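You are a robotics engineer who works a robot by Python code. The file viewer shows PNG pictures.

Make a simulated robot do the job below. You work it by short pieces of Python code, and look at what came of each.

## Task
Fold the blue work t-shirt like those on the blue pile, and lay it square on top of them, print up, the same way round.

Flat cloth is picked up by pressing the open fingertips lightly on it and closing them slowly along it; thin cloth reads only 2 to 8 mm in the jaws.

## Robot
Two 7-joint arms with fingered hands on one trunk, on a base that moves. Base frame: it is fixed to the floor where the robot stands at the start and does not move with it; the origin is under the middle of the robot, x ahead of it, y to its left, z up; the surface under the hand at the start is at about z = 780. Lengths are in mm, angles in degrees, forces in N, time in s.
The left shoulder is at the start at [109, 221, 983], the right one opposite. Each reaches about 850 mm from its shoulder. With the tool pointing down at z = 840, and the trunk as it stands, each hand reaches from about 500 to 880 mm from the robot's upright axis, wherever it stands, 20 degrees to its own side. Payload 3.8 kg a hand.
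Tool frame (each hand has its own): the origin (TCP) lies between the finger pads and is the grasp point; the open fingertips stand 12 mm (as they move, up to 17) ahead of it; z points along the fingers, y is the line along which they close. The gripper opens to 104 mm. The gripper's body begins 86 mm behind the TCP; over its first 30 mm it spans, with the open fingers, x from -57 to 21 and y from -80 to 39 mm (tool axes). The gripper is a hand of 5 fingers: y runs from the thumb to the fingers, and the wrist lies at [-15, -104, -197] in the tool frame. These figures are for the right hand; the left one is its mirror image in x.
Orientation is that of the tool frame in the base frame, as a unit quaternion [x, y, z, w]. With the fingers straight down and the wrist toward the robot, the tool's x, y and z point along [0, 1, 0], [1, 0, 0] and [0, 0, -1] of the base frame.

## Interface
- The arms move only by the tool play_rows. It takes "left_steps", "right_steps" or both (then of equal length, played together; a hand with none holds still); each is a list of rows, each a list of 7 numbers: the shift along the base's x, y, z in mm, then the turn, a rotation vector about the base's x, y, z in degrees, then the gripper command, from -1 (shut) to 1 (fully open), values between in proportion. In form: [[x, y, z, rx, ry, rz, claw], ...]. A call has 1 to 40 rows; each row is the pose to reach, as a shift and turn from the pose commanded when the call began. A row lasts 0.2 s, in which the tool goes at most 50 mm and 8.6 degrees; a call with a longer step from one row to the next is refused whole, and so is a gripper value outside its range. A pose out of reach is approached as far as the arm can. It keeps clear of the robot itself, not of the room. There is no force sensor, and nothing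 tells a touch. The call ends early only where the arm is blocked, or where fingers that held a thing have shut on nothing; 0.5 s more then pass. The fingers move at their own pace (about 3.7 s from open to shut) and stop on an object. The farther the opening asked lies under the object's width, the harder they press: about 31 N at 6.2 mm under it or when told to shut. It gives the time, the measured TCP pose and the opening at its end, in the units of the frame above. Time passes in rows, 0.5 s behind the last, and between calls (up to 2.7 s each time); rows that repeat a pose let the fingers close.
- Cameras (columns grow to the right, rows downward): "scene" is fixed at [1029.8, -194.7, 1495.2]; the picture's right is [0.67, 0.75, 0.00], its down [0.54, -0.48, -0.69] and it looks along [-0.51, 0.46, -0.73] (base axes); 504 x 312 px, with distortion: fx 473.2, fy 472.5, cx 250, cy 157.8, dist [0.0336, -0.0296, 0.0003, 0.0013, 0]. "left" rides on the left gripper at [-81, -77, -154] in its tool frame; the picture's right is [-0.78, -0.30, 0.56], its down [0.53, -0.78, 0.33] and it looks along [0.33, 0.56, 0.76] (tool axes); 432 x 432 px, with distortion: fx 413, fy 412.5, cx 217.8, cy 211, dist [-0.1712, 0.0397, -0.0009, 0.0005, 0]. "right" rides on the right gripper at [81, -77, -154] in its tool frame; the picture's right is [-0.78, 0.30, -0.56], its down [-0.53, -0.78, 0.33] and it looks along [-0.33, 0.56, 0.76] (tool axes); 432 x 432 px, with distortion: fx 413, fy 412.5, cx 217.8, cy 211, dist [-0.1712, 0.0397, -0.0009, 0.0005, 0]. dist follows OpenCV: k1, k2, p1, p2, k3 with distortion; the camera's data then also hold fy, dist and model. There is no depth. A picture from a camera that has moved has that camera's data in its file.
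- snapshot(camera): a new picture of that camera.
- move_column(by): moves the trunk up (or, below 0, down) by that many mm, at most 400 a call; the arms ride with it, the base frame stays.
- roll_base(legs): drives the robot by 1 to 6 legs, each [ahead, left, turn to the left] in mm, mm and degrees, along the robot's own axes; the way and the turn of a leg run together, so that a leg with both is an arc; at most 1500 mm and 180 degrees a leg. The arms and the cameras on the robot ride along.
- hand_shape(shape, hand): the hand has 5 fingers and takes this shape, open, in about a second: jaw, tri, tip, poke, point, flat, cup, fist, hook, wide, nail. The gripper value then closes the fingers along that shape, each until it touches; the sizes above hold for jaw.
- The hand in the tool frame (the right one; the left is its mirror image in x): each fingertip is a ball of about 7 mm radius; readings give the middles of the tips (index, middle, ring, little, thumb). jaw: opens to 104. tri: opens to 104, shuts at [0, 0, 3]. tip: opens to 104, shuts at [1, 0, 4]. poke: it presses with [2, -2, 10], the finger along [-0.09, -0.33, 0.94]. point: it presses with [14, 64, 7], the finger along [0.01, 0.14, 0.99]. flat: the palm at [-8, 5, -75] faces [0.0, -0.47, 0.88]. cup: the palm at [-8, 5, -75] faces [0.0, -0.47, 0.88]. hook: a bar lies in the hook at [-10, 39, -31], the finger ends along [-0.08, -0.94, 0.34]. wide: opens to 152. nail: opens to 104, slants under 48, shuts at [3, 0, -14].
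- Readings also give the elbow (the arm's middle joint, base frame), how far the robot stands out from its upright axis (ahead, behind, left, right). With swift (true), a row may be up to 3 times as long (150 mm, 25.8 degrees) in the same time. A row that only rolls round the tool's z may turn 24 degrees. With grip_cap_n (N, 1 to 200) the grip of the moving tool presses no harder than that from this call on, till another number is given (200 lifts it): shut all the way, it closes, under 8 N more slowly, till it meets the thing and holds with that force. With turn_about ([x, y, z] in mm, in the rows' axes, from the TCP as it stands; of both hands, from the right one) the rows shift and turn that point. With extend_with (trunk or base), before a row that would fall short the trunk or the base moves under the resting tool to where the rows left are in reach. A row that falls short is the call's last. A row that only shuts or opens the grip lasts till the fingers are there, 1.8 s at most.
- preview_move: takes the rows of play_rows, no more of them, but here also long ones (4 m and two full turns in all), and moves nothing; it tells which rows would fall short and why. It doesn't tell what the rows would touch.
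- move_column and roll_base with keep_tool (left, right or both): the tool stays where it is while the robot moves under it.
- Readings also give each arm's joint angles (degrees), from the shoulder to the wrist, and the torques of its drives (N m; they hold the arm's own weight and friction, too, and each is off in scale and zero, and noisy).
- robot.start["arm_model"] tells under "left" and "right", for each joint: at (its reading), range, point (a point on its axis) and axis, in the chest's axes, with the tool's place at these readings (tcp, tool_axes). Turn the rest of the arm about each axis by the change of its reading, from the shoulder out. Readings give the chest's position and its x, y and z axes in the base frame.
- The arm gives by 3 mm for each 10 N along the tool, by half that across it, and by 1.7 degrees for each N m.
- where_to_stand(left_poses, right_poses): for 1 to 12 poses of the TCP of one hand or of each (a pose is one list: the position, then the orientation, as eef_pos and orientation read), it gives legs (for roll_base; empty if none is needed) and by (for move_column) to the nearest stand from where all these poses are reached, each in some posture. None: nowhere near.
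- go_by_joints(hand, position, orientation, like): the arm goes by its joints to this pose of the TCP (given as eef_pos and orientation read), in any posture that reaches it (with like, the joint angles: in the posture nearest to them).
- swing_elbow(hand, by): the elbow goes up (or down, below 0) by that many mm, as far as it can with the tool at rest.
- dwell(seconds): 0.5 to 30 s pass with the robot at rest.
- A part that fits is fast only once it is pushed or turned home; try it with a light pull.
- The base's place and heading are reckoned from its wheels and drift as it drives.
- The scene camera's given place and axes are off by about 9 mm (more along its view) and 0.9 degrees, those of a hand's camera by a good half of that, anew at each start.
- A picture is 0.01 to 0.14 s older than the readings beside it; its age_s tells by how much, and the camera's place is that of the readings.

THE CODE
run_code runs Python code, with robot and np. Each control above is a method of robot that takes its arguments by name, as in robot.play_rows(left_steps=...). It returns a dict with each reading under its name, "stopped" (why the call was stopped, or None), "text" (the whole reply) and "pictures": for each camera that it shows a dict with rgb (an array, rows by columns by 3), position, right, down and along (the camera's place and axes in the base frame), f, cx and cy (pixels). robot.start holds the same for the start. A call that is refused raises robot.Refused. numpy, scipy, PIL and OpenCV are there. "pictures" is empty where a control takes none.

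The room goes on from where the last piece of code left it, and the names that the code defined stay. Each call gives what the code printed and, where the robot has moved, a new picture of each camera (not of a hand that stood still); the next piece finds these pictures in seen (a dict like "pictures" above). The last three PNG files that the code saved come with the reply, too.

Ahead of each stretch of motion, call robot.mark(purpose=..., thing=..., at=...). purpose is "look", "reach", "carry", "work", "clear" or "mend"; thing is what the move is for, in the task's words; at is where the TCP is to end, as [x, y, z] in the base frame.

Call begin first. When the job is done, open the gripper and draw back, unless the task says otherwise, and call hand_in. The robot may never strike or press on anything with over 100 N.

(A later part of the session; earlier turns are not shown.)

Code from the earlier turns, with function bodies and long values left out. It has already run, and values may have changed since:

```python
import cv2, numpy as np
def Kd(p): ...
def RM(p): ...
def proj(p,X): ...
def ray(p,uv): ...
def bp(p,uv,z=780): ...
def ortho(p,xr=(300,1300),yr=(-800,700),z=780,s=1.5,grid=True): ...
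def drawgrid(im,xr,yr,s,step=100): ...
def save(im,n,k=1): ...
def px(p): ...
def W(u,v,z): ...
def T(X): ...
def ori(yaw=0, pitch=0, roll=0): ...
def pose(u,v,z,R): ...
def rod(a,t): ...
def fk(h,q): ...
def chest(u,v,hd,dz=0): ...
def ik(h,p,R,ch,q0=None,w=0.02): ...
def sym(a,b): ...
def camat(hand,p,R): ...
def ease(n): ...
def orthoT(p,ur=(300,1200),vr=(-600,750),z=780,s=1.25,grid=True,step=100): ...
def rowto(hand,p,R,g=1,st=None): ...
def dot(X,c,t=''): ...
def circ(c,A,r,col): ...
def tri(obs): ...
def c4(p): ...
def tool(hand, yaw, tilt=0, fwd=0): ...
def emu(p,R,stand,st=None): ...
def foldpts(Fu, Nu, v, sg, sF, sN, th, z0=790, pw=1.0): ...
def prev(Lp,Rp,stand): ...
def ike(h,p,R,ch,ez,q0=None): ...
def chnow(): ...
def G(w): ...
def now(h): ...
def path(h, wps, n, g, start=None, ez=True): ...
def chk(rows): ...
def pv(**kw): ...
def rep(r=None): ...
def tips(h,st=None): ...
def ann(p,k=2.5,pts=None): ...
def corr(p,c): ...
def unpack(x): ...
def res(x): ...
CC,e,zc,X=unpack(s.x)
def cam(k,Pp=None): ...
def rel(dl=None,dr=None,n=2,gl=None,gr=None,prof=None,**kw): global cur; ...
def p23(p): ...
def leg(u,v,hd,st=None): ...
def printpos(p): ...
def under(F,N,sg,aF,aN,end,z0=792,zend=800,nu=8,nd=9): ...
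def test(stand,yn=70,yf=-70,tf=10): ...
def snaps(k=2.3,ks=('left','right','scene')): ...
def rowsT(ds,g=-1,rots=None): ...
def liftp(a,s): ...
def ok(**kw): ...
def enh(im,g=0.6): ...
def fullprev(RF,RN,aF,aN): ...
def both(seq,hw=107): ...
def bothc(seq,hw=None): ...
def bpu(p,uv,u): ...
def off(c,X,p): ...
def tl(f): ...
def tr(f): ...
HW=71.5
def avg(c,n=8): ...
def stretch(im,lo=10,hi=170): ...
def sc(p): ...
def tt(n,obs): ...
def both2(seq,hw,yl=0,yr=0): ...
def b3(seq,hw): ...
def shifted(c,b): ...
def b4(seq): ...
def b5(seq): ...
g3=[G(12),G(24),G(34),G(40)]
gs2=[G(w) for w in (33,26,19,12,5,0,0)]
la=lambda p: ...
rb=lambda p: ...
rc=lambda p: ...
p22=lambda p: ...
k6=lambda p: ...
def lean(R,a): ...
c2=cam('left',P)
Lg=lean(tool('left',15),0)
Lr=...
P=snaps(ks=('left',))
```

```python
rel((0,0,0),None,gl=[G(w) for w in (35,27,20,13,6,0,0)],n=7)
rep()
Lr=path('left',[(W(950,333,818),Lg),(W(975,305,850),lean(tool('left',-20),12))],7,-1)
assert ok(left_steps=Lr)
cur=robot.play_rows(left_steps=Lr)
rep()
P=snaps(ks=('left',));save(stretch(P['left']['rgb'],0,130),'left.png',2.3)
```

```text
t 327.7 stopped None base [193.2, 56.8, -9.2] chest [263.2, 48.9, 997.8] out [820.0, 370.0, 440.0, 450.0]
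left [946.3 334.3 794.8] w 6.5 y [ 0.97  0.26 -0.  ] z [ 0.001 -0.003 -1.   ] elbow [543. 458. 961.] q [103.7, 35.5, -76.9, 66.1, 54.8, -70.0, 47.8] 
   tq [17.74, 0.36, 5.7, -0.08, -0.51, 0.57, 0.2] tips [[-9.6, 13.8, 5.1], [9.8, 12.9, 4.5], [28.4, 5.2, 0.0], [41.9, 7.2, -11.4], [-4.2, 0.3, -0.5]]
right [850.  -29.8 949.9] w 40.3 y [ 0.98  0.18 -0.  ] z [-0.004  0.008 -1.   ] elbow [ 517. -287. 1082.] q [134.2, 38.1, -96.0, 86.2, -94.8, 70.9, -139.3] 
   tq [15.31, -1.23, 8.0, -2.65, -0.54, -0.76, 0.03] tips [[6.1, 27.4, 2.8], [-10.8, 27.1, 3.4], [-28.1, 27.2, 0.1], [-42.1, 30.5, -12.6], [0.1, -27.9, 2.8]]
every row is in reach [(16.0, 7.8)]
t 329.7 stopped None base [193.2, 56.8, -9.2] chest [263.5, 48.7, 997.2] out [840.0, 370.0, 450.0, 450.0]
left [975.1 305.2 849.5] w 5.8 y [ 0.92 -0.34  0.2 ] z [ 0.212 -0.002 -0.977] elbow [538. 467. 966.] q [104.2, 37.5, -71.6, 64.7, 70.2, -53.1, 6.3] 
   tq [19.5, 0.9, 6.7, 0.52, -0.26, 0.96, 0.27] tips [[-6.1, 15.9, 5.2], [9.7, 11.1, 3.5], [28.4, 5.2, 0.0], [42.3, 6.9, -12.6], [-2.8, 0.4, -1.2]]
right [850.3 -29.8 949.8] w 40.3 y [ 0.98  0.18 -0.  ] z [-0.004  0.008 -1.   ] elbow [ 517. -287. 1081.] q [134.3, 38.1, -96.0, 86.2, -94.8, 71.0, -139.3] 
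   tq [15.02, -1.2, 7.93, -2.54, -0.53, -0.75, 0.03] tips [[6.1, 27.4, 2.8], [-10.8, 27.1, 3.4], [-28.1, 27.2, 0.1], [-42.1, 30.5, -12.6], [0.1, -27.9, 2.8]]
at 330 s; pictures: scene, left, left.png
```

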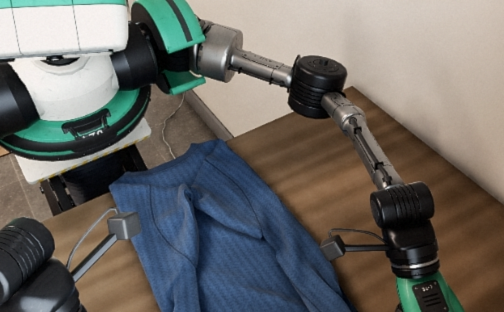

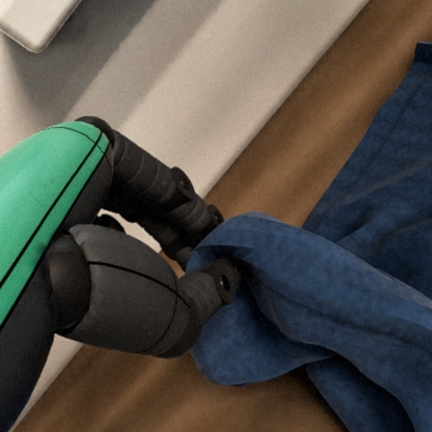

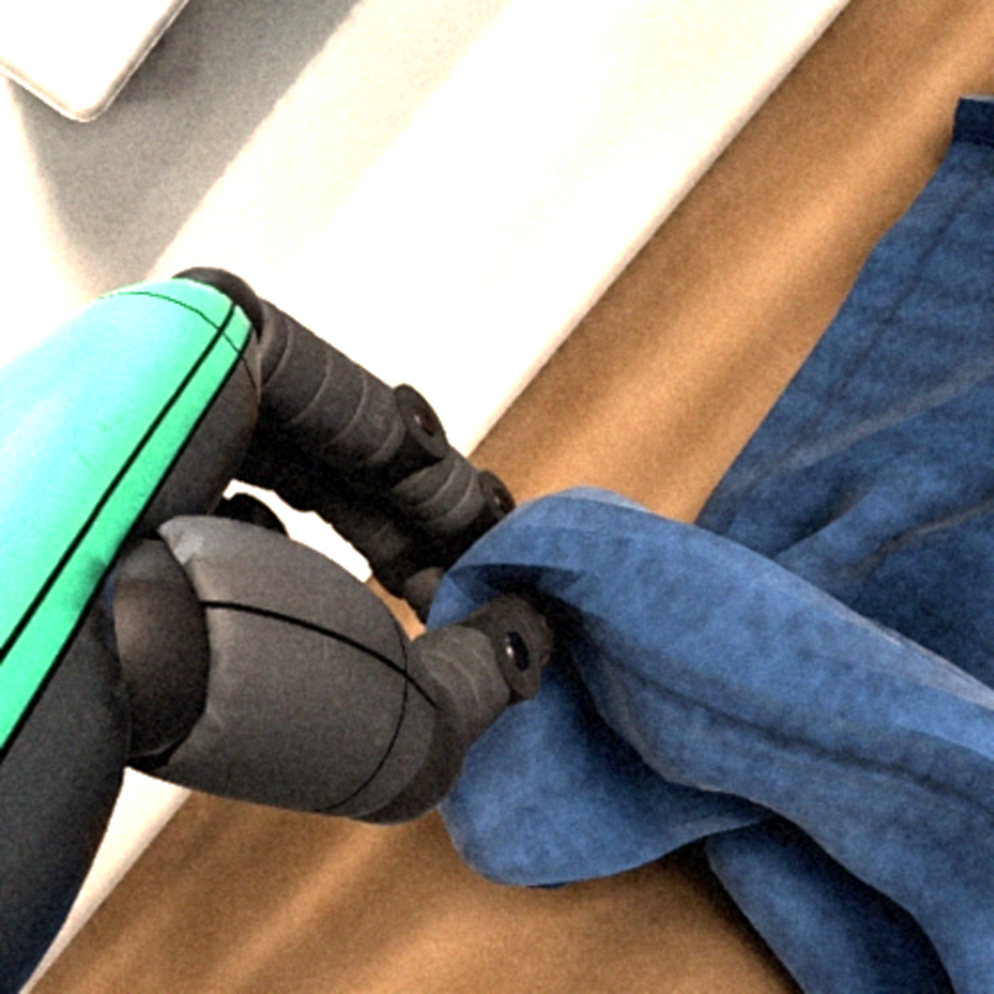

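```python
for y,ln in((-62,26),(-58,24),(-52,22)):
    Lr=path('left',[(W(993,262,848),lean(tool('left',(y-20)/2),18)),(W(1003,222,815),lean(tool('left',y),ln))],9,-1)
    if ok(left_steps=Lr):break
else: raise SystemExit
print(y,ln)
cur=robot.play_rows(left_steps=Lr)
rep()
P=snaps(ks=('left','right'));save(stretch(P['left']['rgb'],0,130),'left.png',2.3)
o=[orthoT(cam(k,P),(760,1080),(-30,450),z=790,s=0.55,step=50) for k in ('left','right')]
save(stretch(np.hstack(o),0,150),'a.png')
```

```text
every row is in reach [(13.0, 6.1)]
-62 26
t 332.1 stopped None base [193.2, 56.8, -9.2] chest [263.3, 48.7, 997.3] out [860.0, 370.0, 380.0, 450.0]
left [1002.7  222.2  815.2] w 5.4 y [ 0.42 -0.88  0.2 ] z [ 0.438  0.002 -0.899] elbow [566. 401. 941.] q [98.8, 22.7, -62.4, 45.8, 89.8, -49.6, -58.6] 
   tq [20.7, 1.2, 4.98, 2.15, 0.27, 0.96, 0.27] tips [[-6.1, 15.9, 5.2], [9.7, 11.1, 3.5], [28.4, 5.2, 0.0], [42.3, 6.9, -12.6], [-3.6, 0.3, -0.5]]
right [850.1 -29.8 950. ] w 40.3 y [ 0.98  0.18 -0.  ] z [-0.004  0.008 -1.   ] elbow [ 517. -287. 1081.] q [134.3, 38.1, -96.0, 86.2, -94.8, 71.0, -139.3] 
   tq [14.91, -1.23, 7.89, -2.65, -0.48, -0.79, 0.07] tips [[6.1, 27.4, 2.8], [-10.8, 27.1, 3.4], [-28.1, 27.2, 0.1], [-42.1, 30.5, -12.6], [0.1, -27.9, 2.8]]
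at 332 s; pictures: scene, left, right.png, left.png, a.png
```

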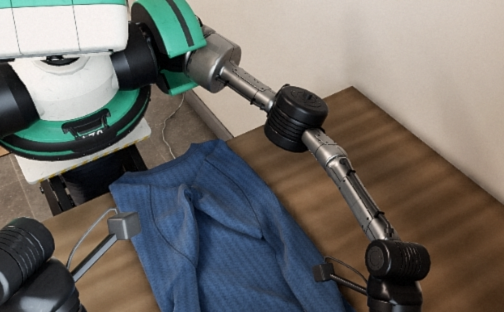

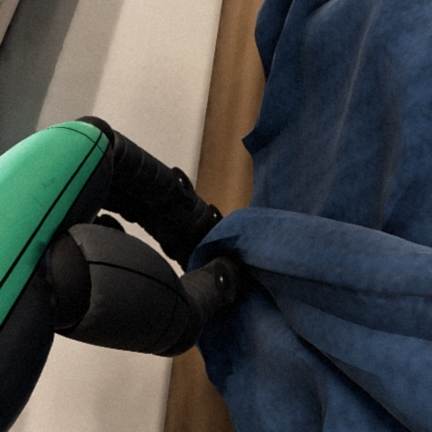

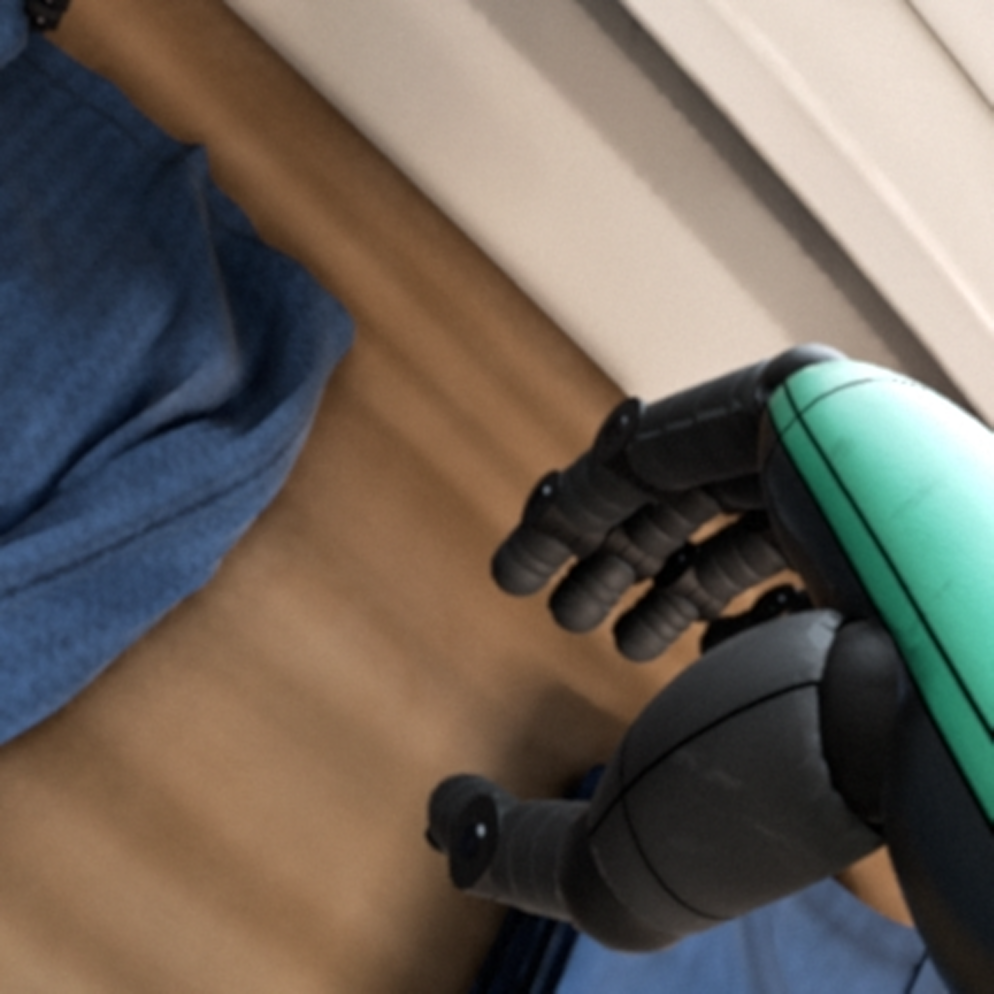

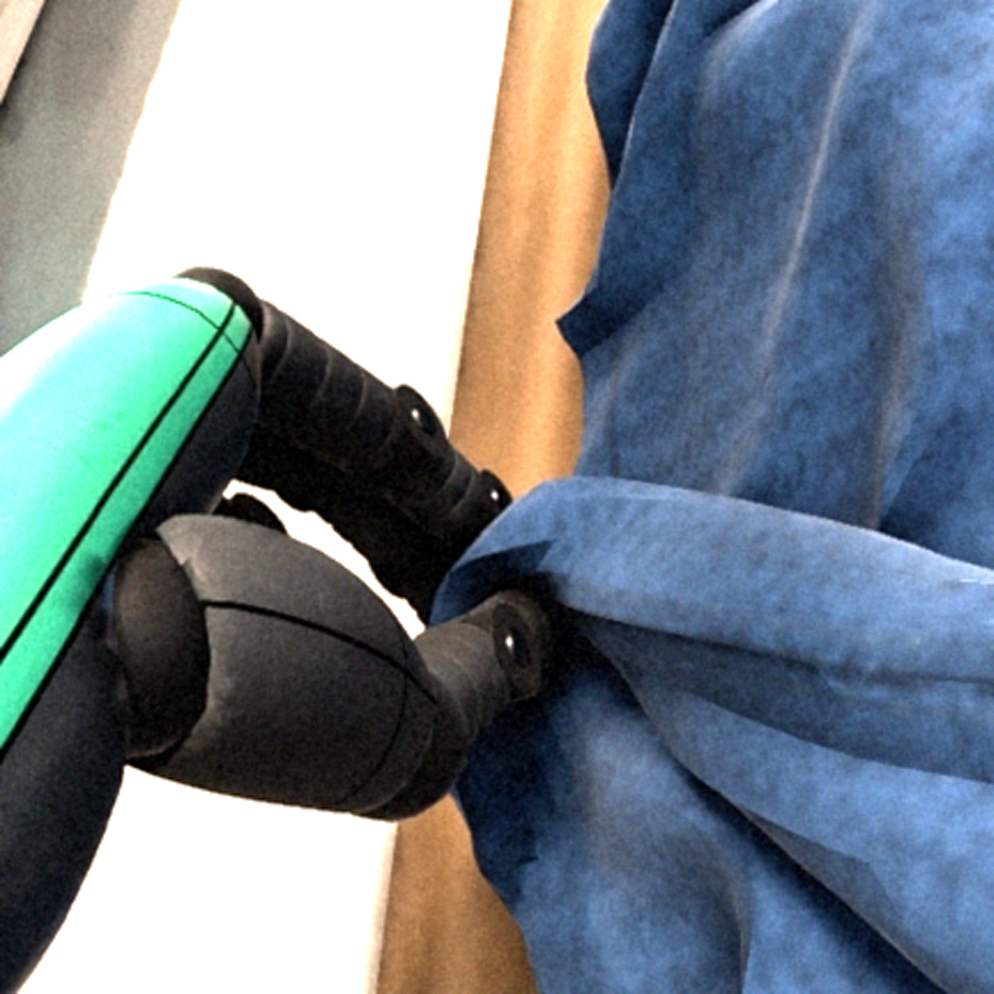

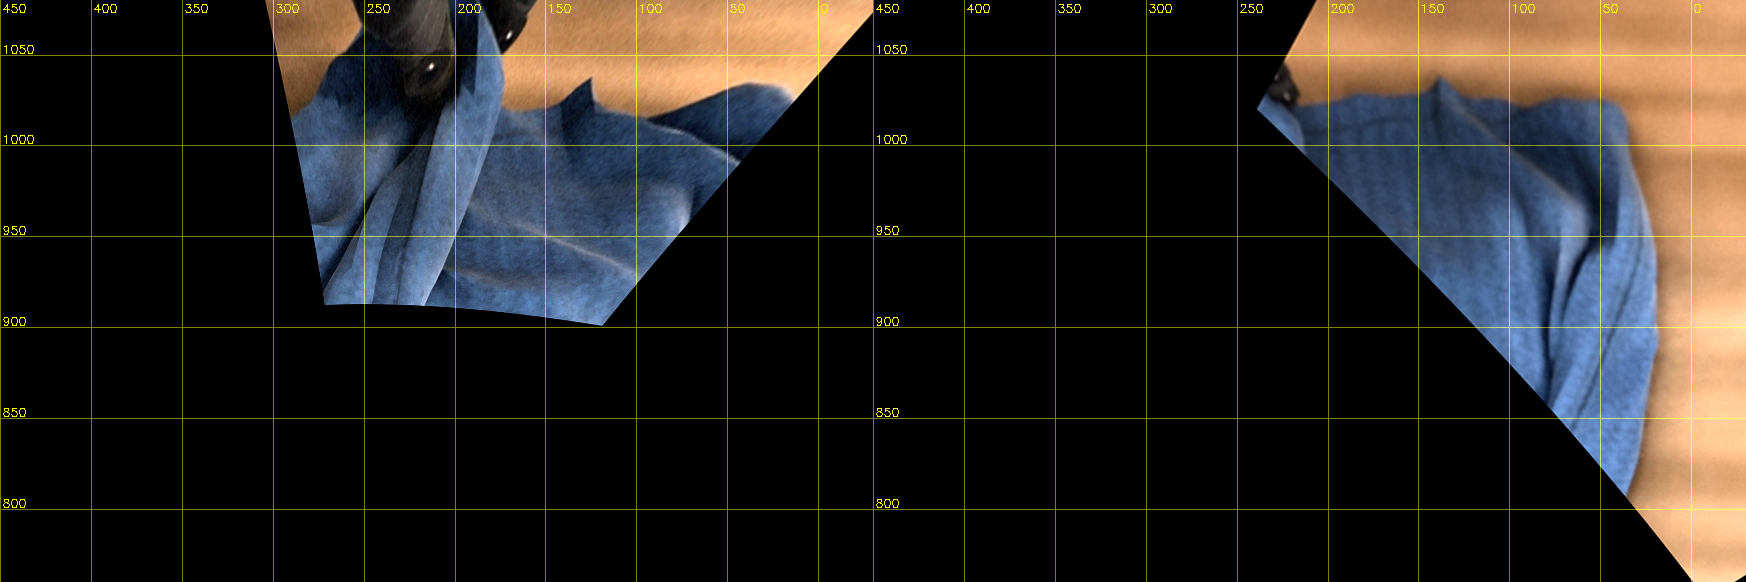

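```python
robot.mark(purpose='clear',thing='blue work t-shirt, left hem corner',at=[float(x) for x in W(985,205,860)])
rel((-2,-10,5),None,gl=g3,n=4)
robot.mark(purpose='reach',thing='blue work t-shirt, right flap',at=[float(x) for x in W(930,110,900)])
Lr=path('left',[(W(985,200,865),lean(tool('left',-62),22)),(W(925,120,900),lean(tool('left',-70),14))],8,G(40))
Rr_=path('right',[(W(740,-70,970),tool('right',10,0,0))],8,G(40))
assert ok(left_steps=Lr,right_steps=Rr_)
cur=robot.play_rows(left_steps=Lr,right_steps=Rr_)
rep()
A={'left':avg('left',4),'right':avg('right',4),'scene':avg('scene',2)}
save(np.hstack([stretch(A[k]['f32'],0,140) for k in('left','right')]),'b.png',2.2)
o=[orthoT(cam(k,A),(650,1080),(-30,400),z=790,s=0.65,step=50) for k in ('scene','left','right')]
save(stretch(np.hstack(o),0,150),'a.png')
```

```text
every row is in reach [(24.0, 2.5), (18.0, 0.1)]
t 335.6 stopped None base [193.2, 56.8, -9.2] chest [263.3, 48.6, 997.4] out [800.0, 370.0, 360.0, 520.0]
left [924.8 119.8 900.1] w 38.5 y [ 0.33 -0.94  0.08] z [ 0.248  0.001 -0.969] elbow [576. 371. 991.] q [109.4, 17.1, -65.8, 53.1, 90.2, -67.5, -41.8] 
   tq [19.37, 0.81, 5.73, 0.68, 0.32, 0.89, 0.17] tips [[-6.2, 27.3, 3.7], [10.5, 27.2, 3.2], [28.0, 26.8, 0.0], [41.8, 28.9, -11.3], [-0.3, -28.8, 3.4]]
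right [739.9 -70.2 970.2] w 40.3 y [0.98 0.17 0.  ] z [ 0.001  0.002 -1.   ] elbow [ 452. -358. 1075.] q [140.1, 56.4, -92.3, 112.2, -93.2, 79.0, -132.3] 
   tq [12.13, -2.78, 7.8, -3.15, -0.51, -0.65, 0.04] tips [[6.1, 27.4, 2.8], [-10.8, 27.1, 3.4], [-28.1, 27.2, 0.1], [-42.1, 30.5, -12.6], [0.1, -27.9, 2.8]]
at 336 s; pictures: scene, right, left, b.png, a.png
```

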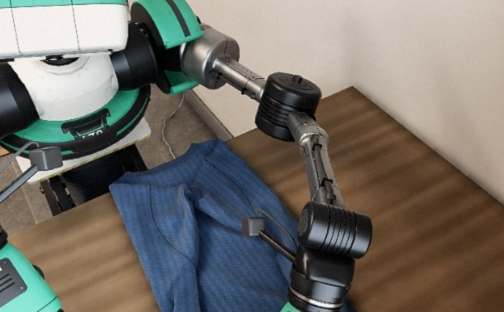

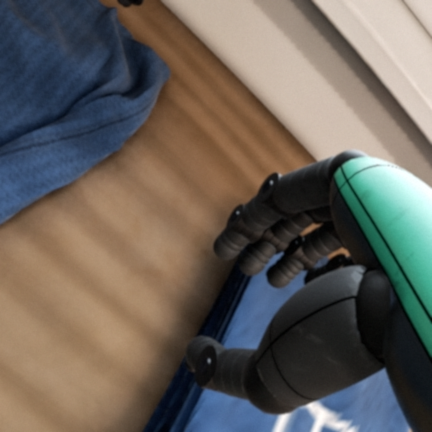

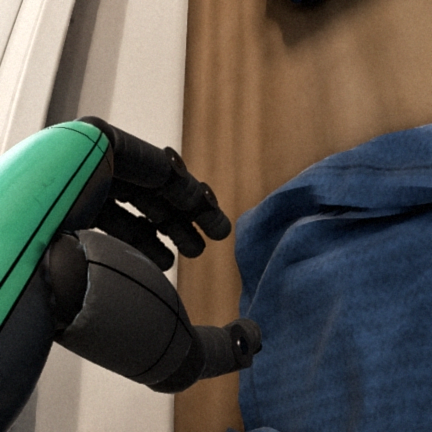

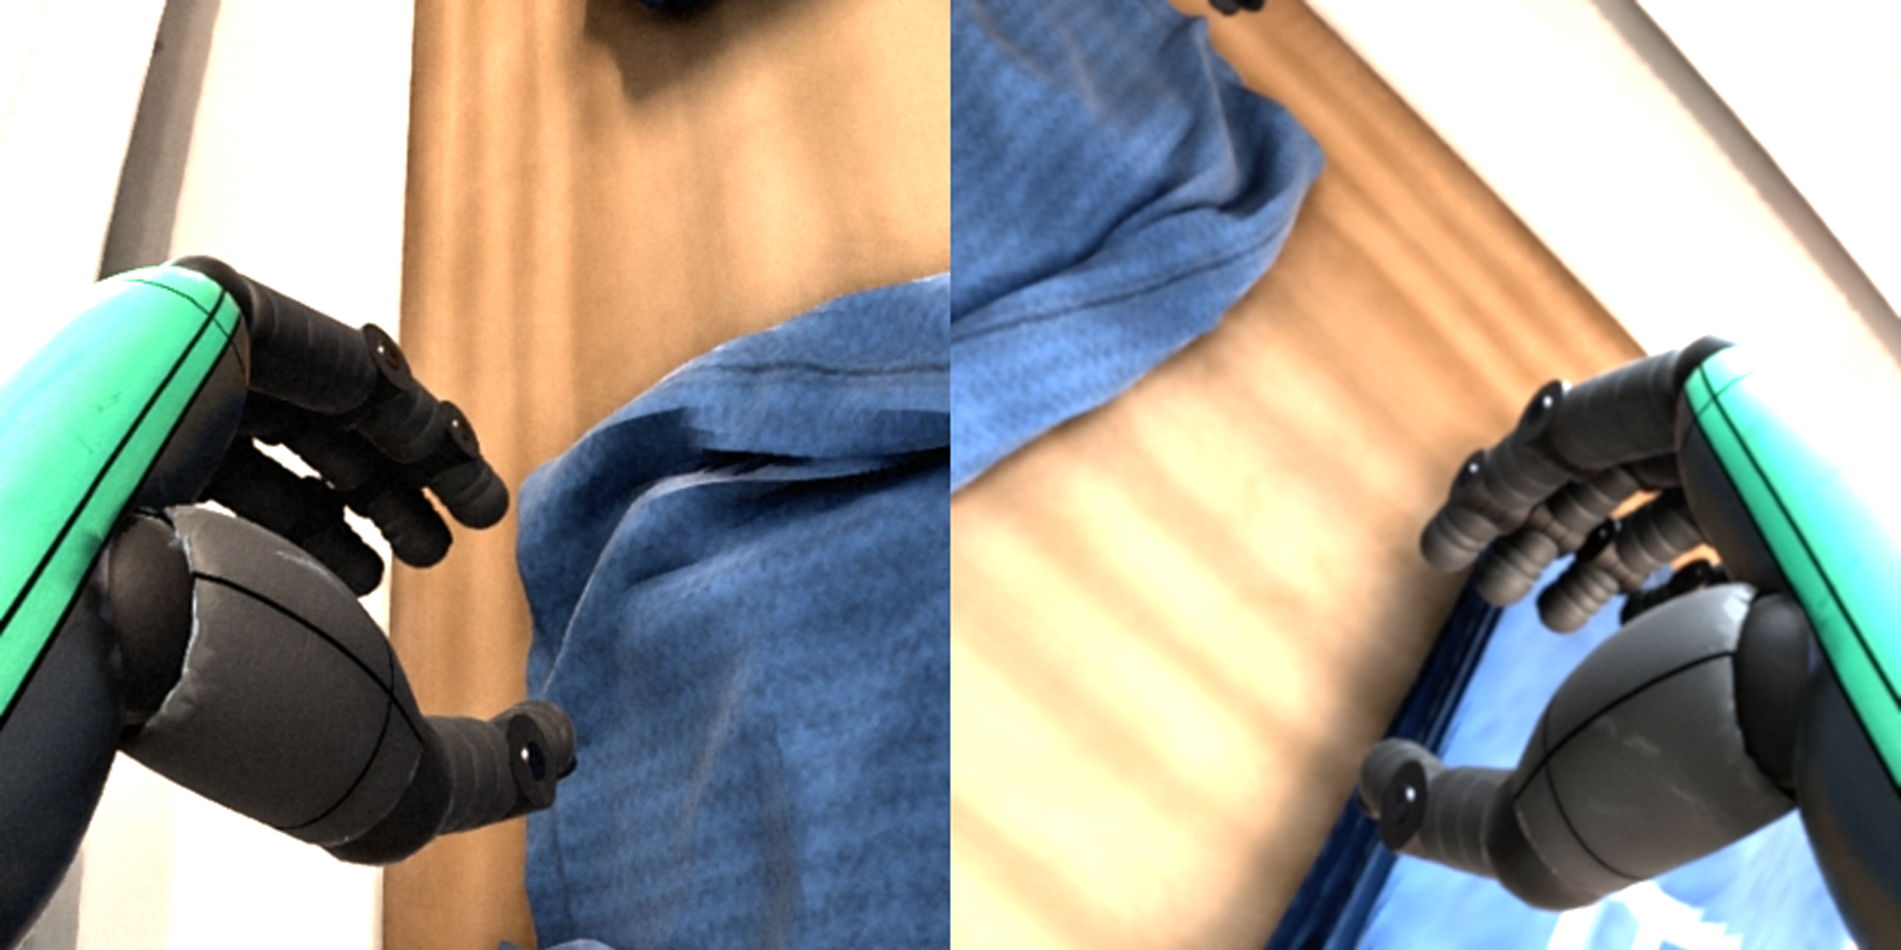

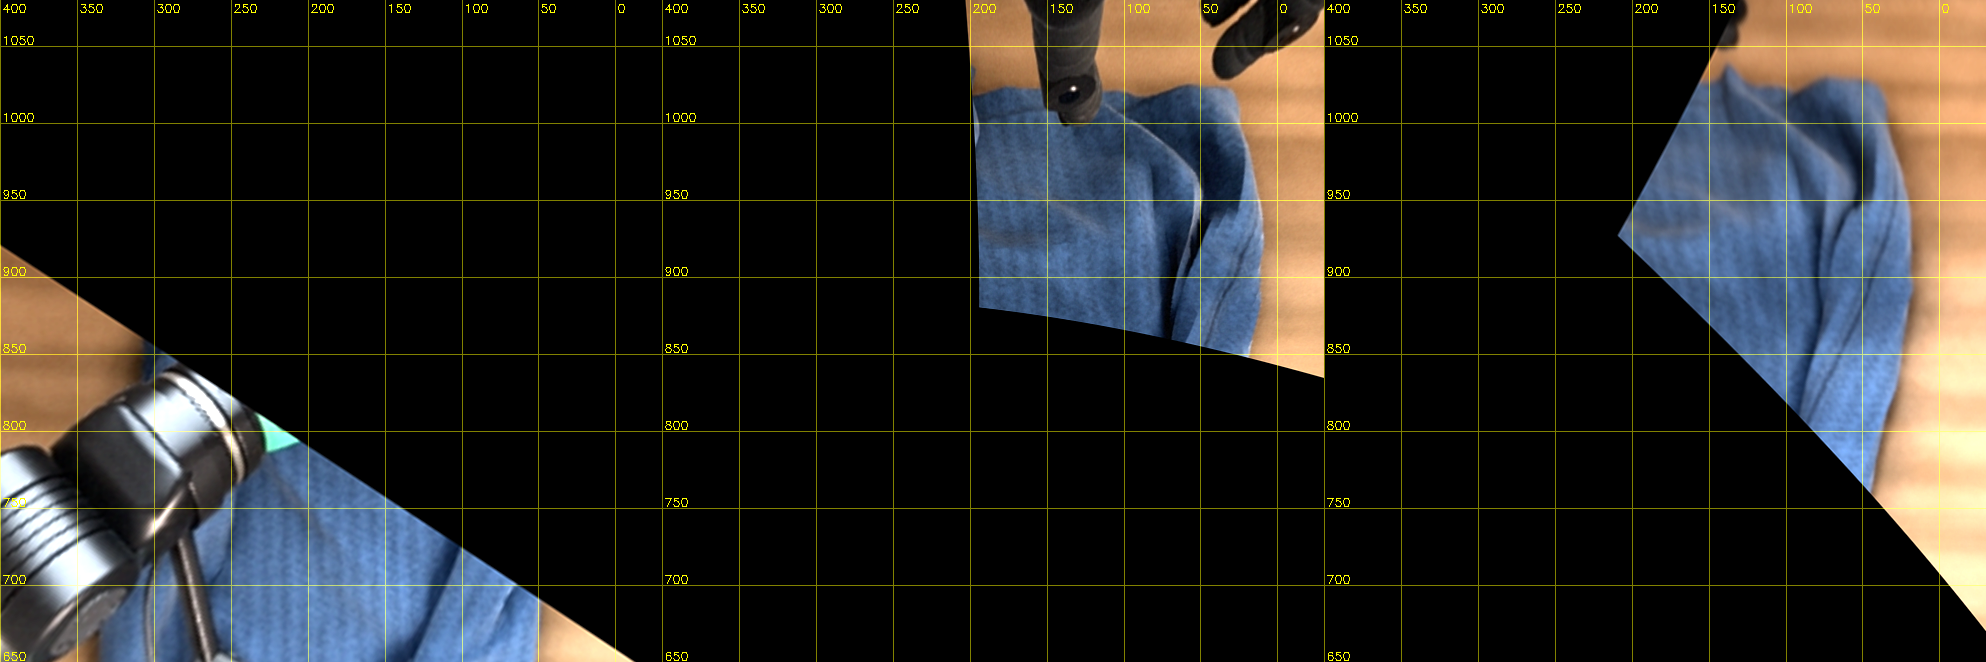

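```python
for y,ln in((-85,14),(-80,14),(-75,14),(-70,14),(-70,18)):
    Lg=lean(tool('left',y),ln)
    Lr=path('left',[(W(940,35,850),Lg),(W(945,22,820),Lg),(W(945,21,793.5),Lg)],10,G(38))
    if ok(left_steps=Lr):break
else: raise SystemExit
print(y,ln)
robot.mark(purpose='reach',thing='blue work t-shirt, right flap',at=[float(x) for x in W(945,21,794)])
cur=robot.play_rows(left_steps=Lr)
rep();print(T(tips('left')).round(1))
P=snaps(ks=('left','right'))
save(np.hstack([stretch(P[k]['rgb'],0,140) for k in('left','right')]),'b.png',2.2)
```

```text
left hand would fall short: row 6, 7, 8, 9, 10 (row 6: the arm is stretched; short by 16.0 mm and 2.0 degrees; the last pose is in reach with the trunk moved by -50.0 mm; with extend_with the robot looks for a place from which the rows are in reach) [(21.0, 2.7)]
left hand would fall short: row 7, 8, 9, 10 (row 7: the arm is stretched; short by 16.0 mm and 1.0 degrees; the last pose is in reach with the trunk moved by -50.0 mm; with extend_with the robot looks for a place from which the rows are in reach) [(20.0, 1.9)]
every row is in reach [(19.0, 1.0)]
-75 14
t 339.2 stopped None base [193.2, 56.8, -9.2] chest [263.3, 48.7, 996.5] out [820.0, 370.0, 360.0, 520.0]
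left [942.3  21.5 794.7] w 37.4 y [ 0.25 -0.97  0.06] z [ 0.234 -0.001 -0.972] elbow [570. 225. 981.] q [104.2, -16.0, -12.6, 11.8, 40.5, -64.7, -66.7] 
   tq [18.2, -0.55, -0.11, 4.98, 0.21, 0.61, 0.24] tips [[-6.4, 26.1, 4.3], [10.7, 26.1, 3.9], [28.0, 26.8, 0.0], [41.8, 28.9, -11.3], [-0.3, -27.4, 2.2]]
right [739.6 -70.2 970.7] w 40.3 y [0.98 0.17 0.  ] z [ 0.  0. -1.] elbow [ 452. -358. 1074.] q [140.3, 56.4, -92.2, 112.0, -93.0, 79.2, -132.4] 
   tq [11.16, -2.47, 7.43, -2.75, -0.62, -0.82, 0.0] tips [[6.1, 27.4, 2.8], [-10.8, 27.1, 3.4], [-28.1, 27.2, 0.1], [-42.1, 30.5, -12.6], [0.1, -27.9, 2.8]]
[[943.8  -5.4 790.7]
 [959.8  -1.  794.9]
 [975.3   2.7 802.6]
 [986.2   4.2 816.9]
 [935.7  47.9 790.8]]
at 339 s; pictures: scene, left, left.png, right.png, b.png
```

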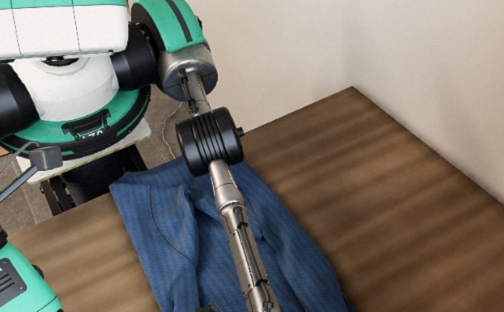

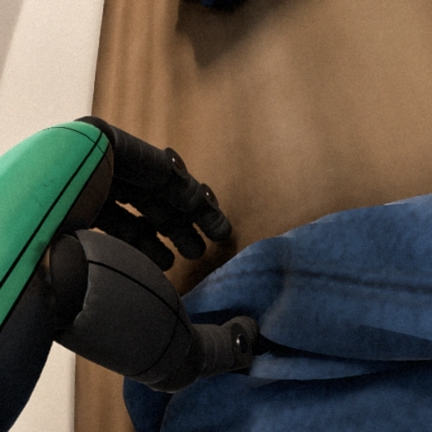

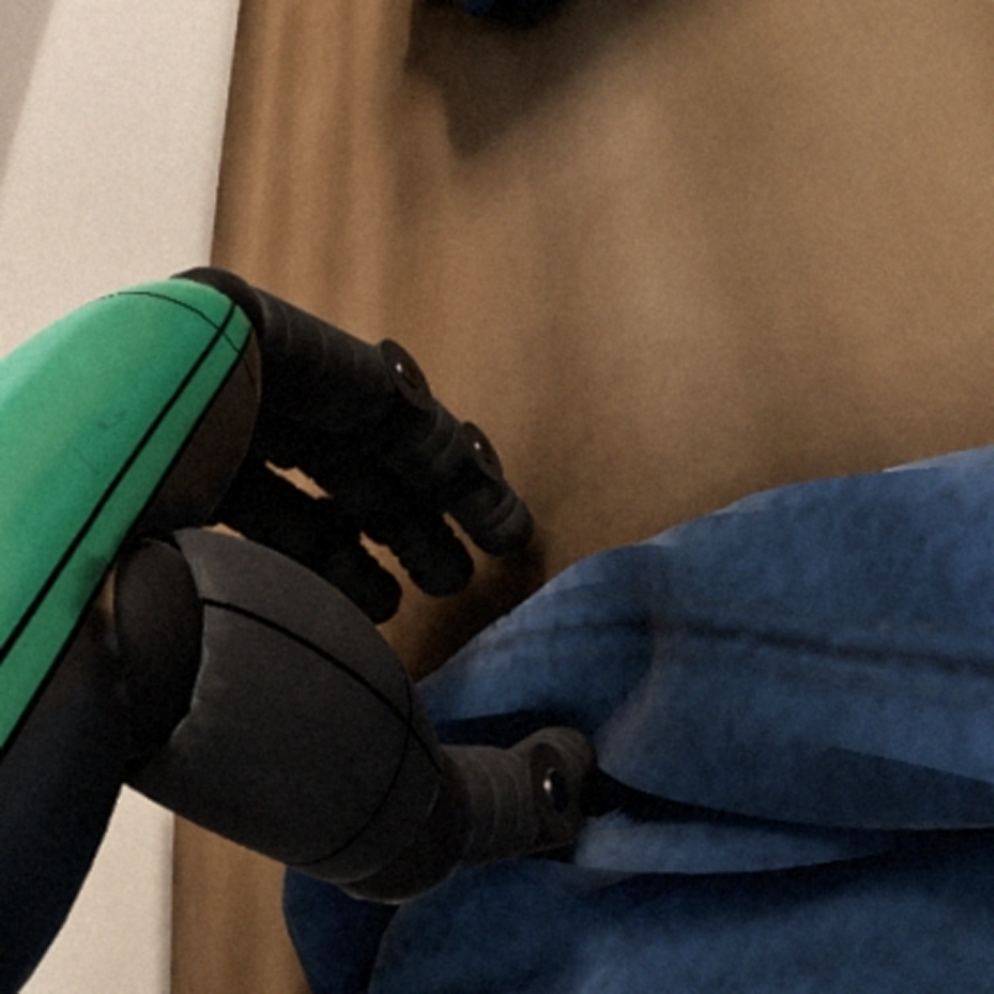

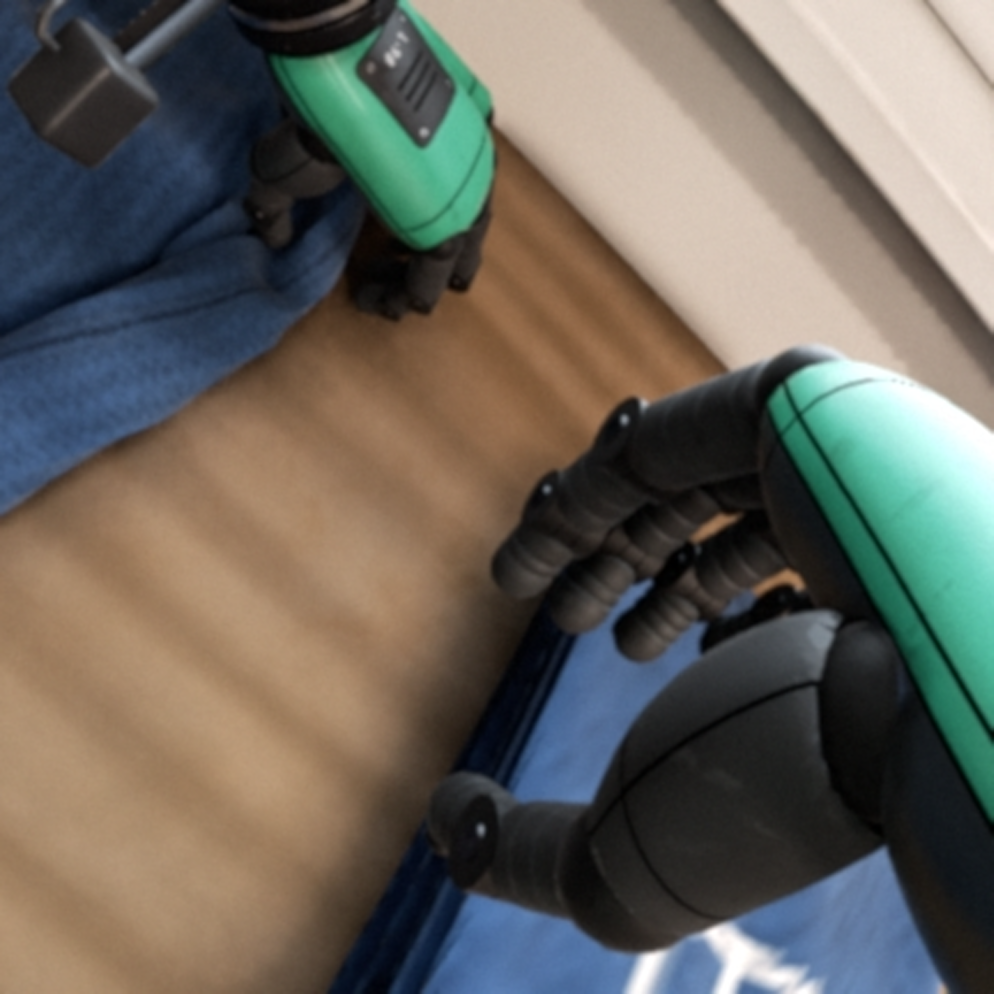

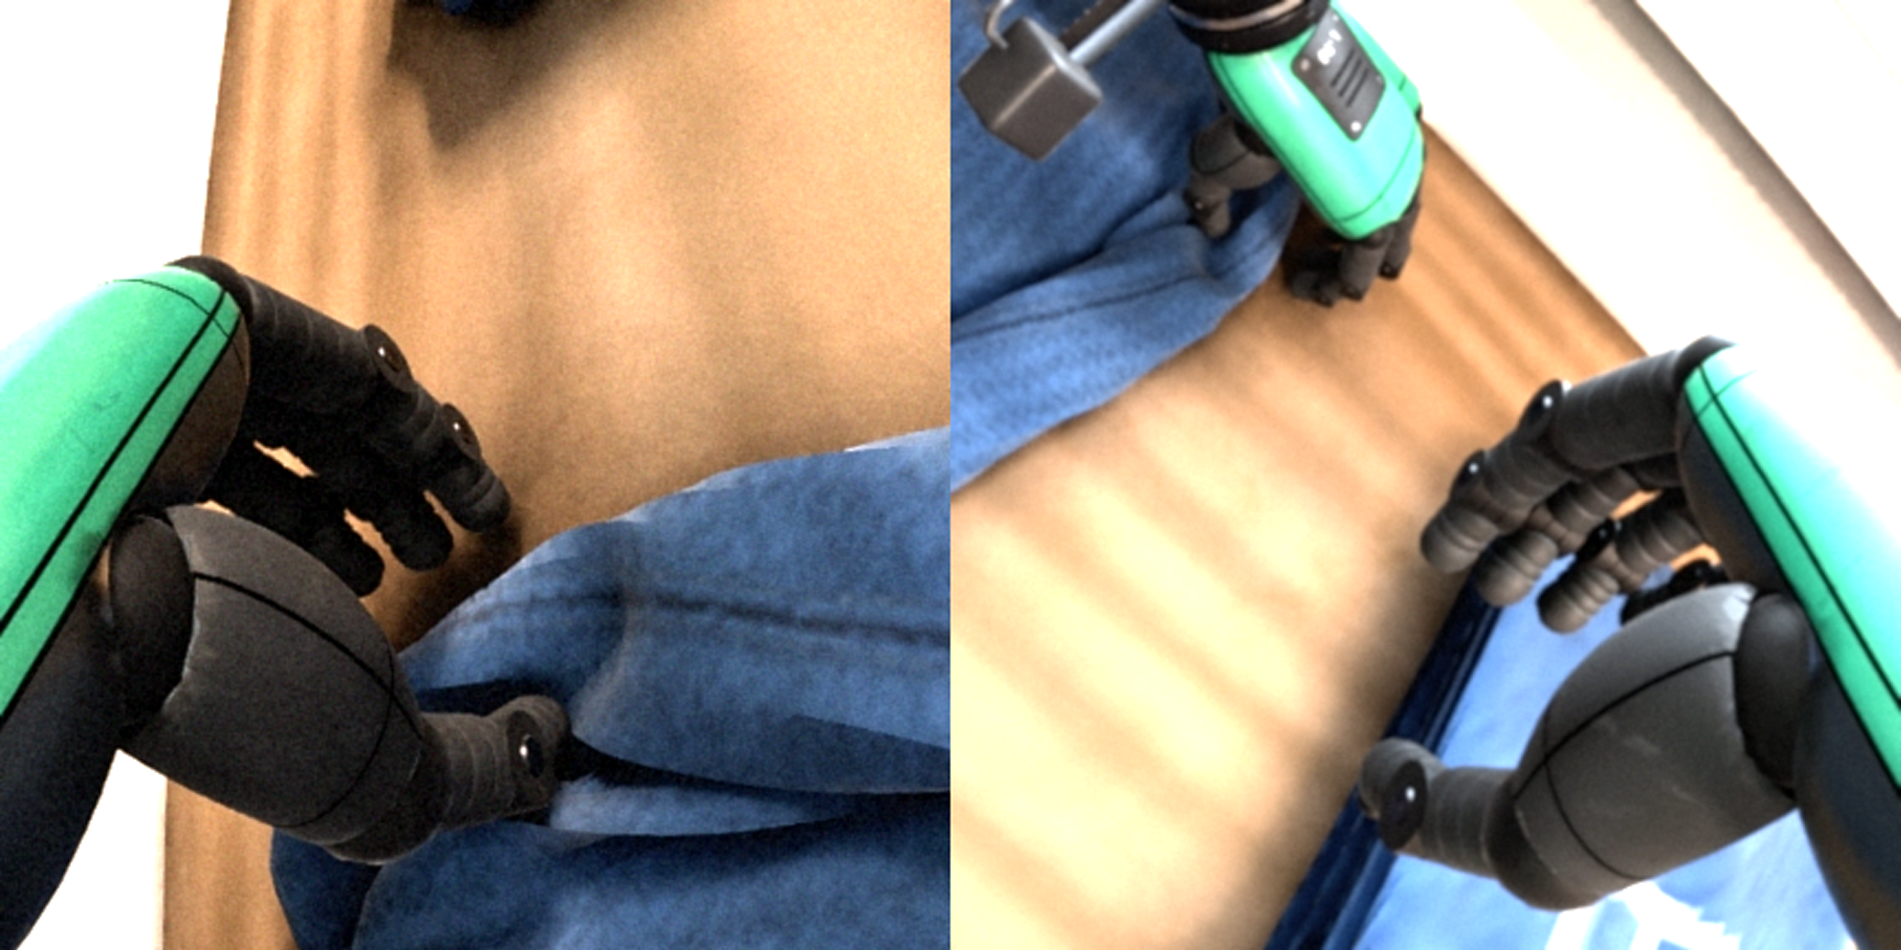

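```python
print(rep() if callable(rep) else None)
```

```text
t 339.2 stopped None base [193.2, 56.8, -9.2] chest [263.3, 48.7, 996.5] out [820.0, 370.0, 360.0, 520.0]
left [942.3  21.5 794.7] w 37.4 y [ 0.25 -0.97  0.06] z [ 0.234 -0.001 -0.972] elbow [570. 225. 981.] q [104.2, -16.0, -12.6, 11.8, 40.5, -64.7, -66.7] 
   tq [18.2, -0.55, -0.11, 4.98, 0.21, 0.61, 0.24] tips [[-6.4, 26.1, 4.3], [10.7, 26.1, 3.9], [28.0, 26.8, 0.0], [41.8, 28.9, -11.3], [-0.3, -27.4, 2.2]]
right [739.6 -70.2 970.7] w 40.3 y [0.98 0.17 0.  ] z [ 0.  0. -1.] elbow [ 452. -358. 1074.] q [140.3, 56.4, -92.2, 112.0, -93.0, 79.2, -132.4] 
   tq [11.16, -2.47, 7.43, -2.75, -0.62, -0.82, 0.0] tips [[6.1, 27.4, 2.8], [-10.8, 27.1, 3.4], [-28.1, 27.2, 0.1], [-42.1, 30.5, -12.6], [0.1, -27.9, 2.8]]
None
at 339 s; pictures: none, as the robot has not moved
```

```python
S=snaps(2.0)
print(g3,gs2,HW,CC)
```

```text
[-0.7692307692307692, -0.5384615384615384, -0.34615384615384615, -0.23076923076923073] [-0.3653846153846154, -0.5, -0.6346153846153846, -0.7692307692307692, -0.9038461538461539, -1.0, -1.0] 71.5 {'scene': array([ 5.0598264 , -2.32314319, -5.54044637, -0.2197777 , -0.69188487, -0.59771316]), 'left': array([-1.11911574,  2.32354342,  1.22163008,  0.20299109, -0.07294713,  0.47688746]), 'right': array([-2.94560222, -6.19378993, -1.01184228,  0.01263964, -0.17134162,  0.05086823])}
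at 339 s; pictures: left.png, right.png, scene.png
```

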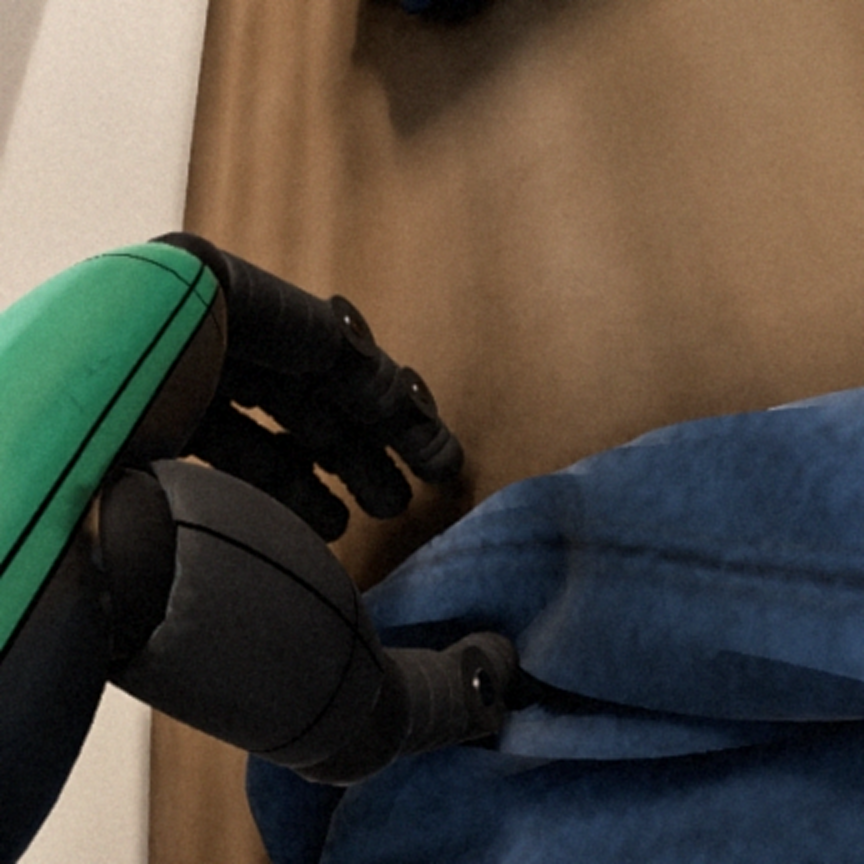

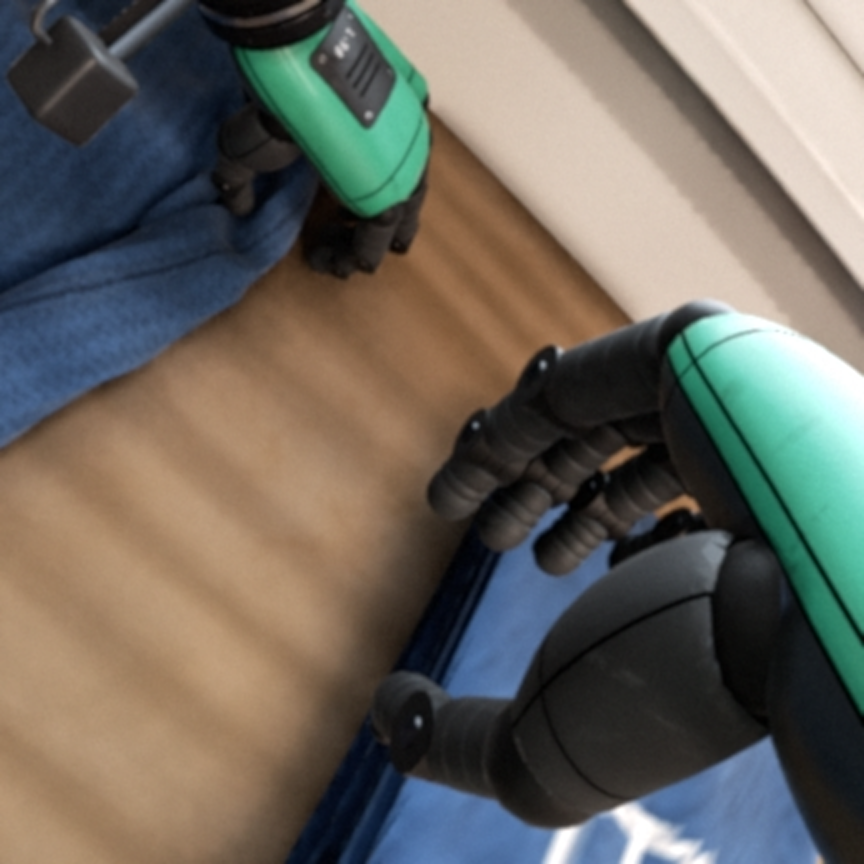

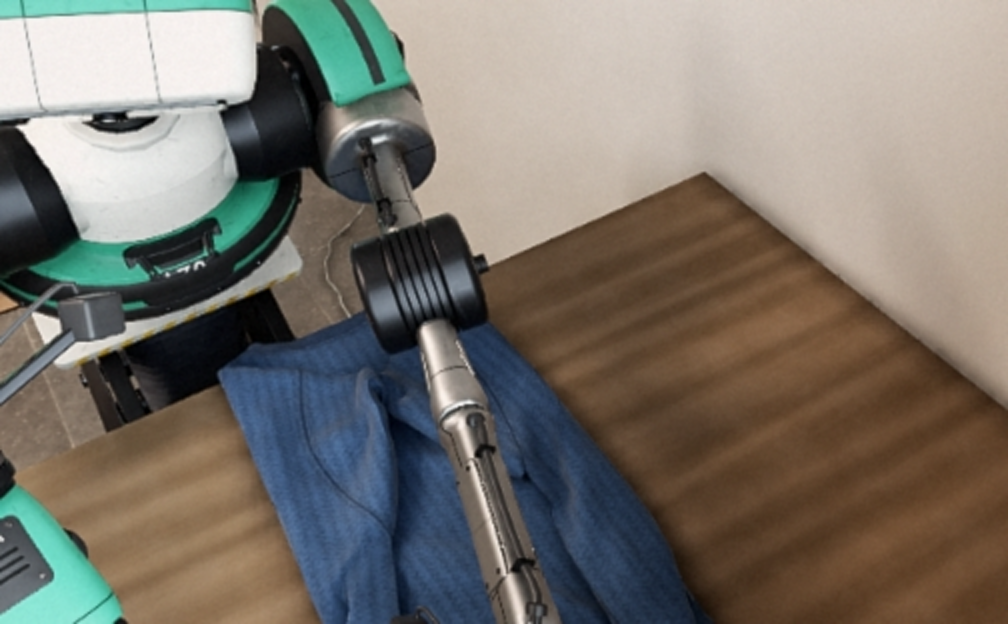

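```python
robot.mark(purpose="reach",thing="right flap of the blue work t-shirt",at=list(map(float,W(942,29,795))))
rel((0,8,0),None,gl=[G(w) for w in (30,23,16,9,3,0,0)],prof=[.2,.4,.6,.8,1,1,1])
rep()
S=snaps(2.0,('left','right'))
```

```text
t 342.0 stopped None base [193.2, 56.8, -9.2] chest [264.8, 48.3, 994.5] out [820.0, 370.0, 360.0, 520.0]
left [945.1  28.4 794.1] w 0.0 y [ 0.25 -0.97  0.06] z [ 0.234 -0.001 -0.972] elbow [573. 233. 969.] q [102.7, -13.7, -21.5, 16.0, 48.5, -65.8, -64.9] 
   tq [18.93, 0.07, 0.58, 5.47, 0.25, 0.44, 0.25] tips [[-7.0, 7.0, 5.6], [11.5, 5.3, 2.4], [27.7, 0.5, 1.8], [42.6, 2.2, -12.2], [0.5, -4.2, 0.1]]
right [740.  -70.3 970.2] w 40.3 y [0.98 0.17 0.  ] z [ 0.  0. -1.] elbow [ 453. -357. 1073.] q [140.6, 56.3, -91.9, 112.0, -92.8, 79.5, -132.5] 
   tq [11.83, -2.63, 7.41, -3.12, -0.55, -0.68, 0.0] tips [[6.1, 27.4, 2.8], [-10.8, 27.1, 3.4], [-28.1, 27.2, 0.1], [-42.1, 30.5, -12.6], [0.1, -27.9, 2.8]]
at 342 s; pictures: scene, left, left.png, right.png
```

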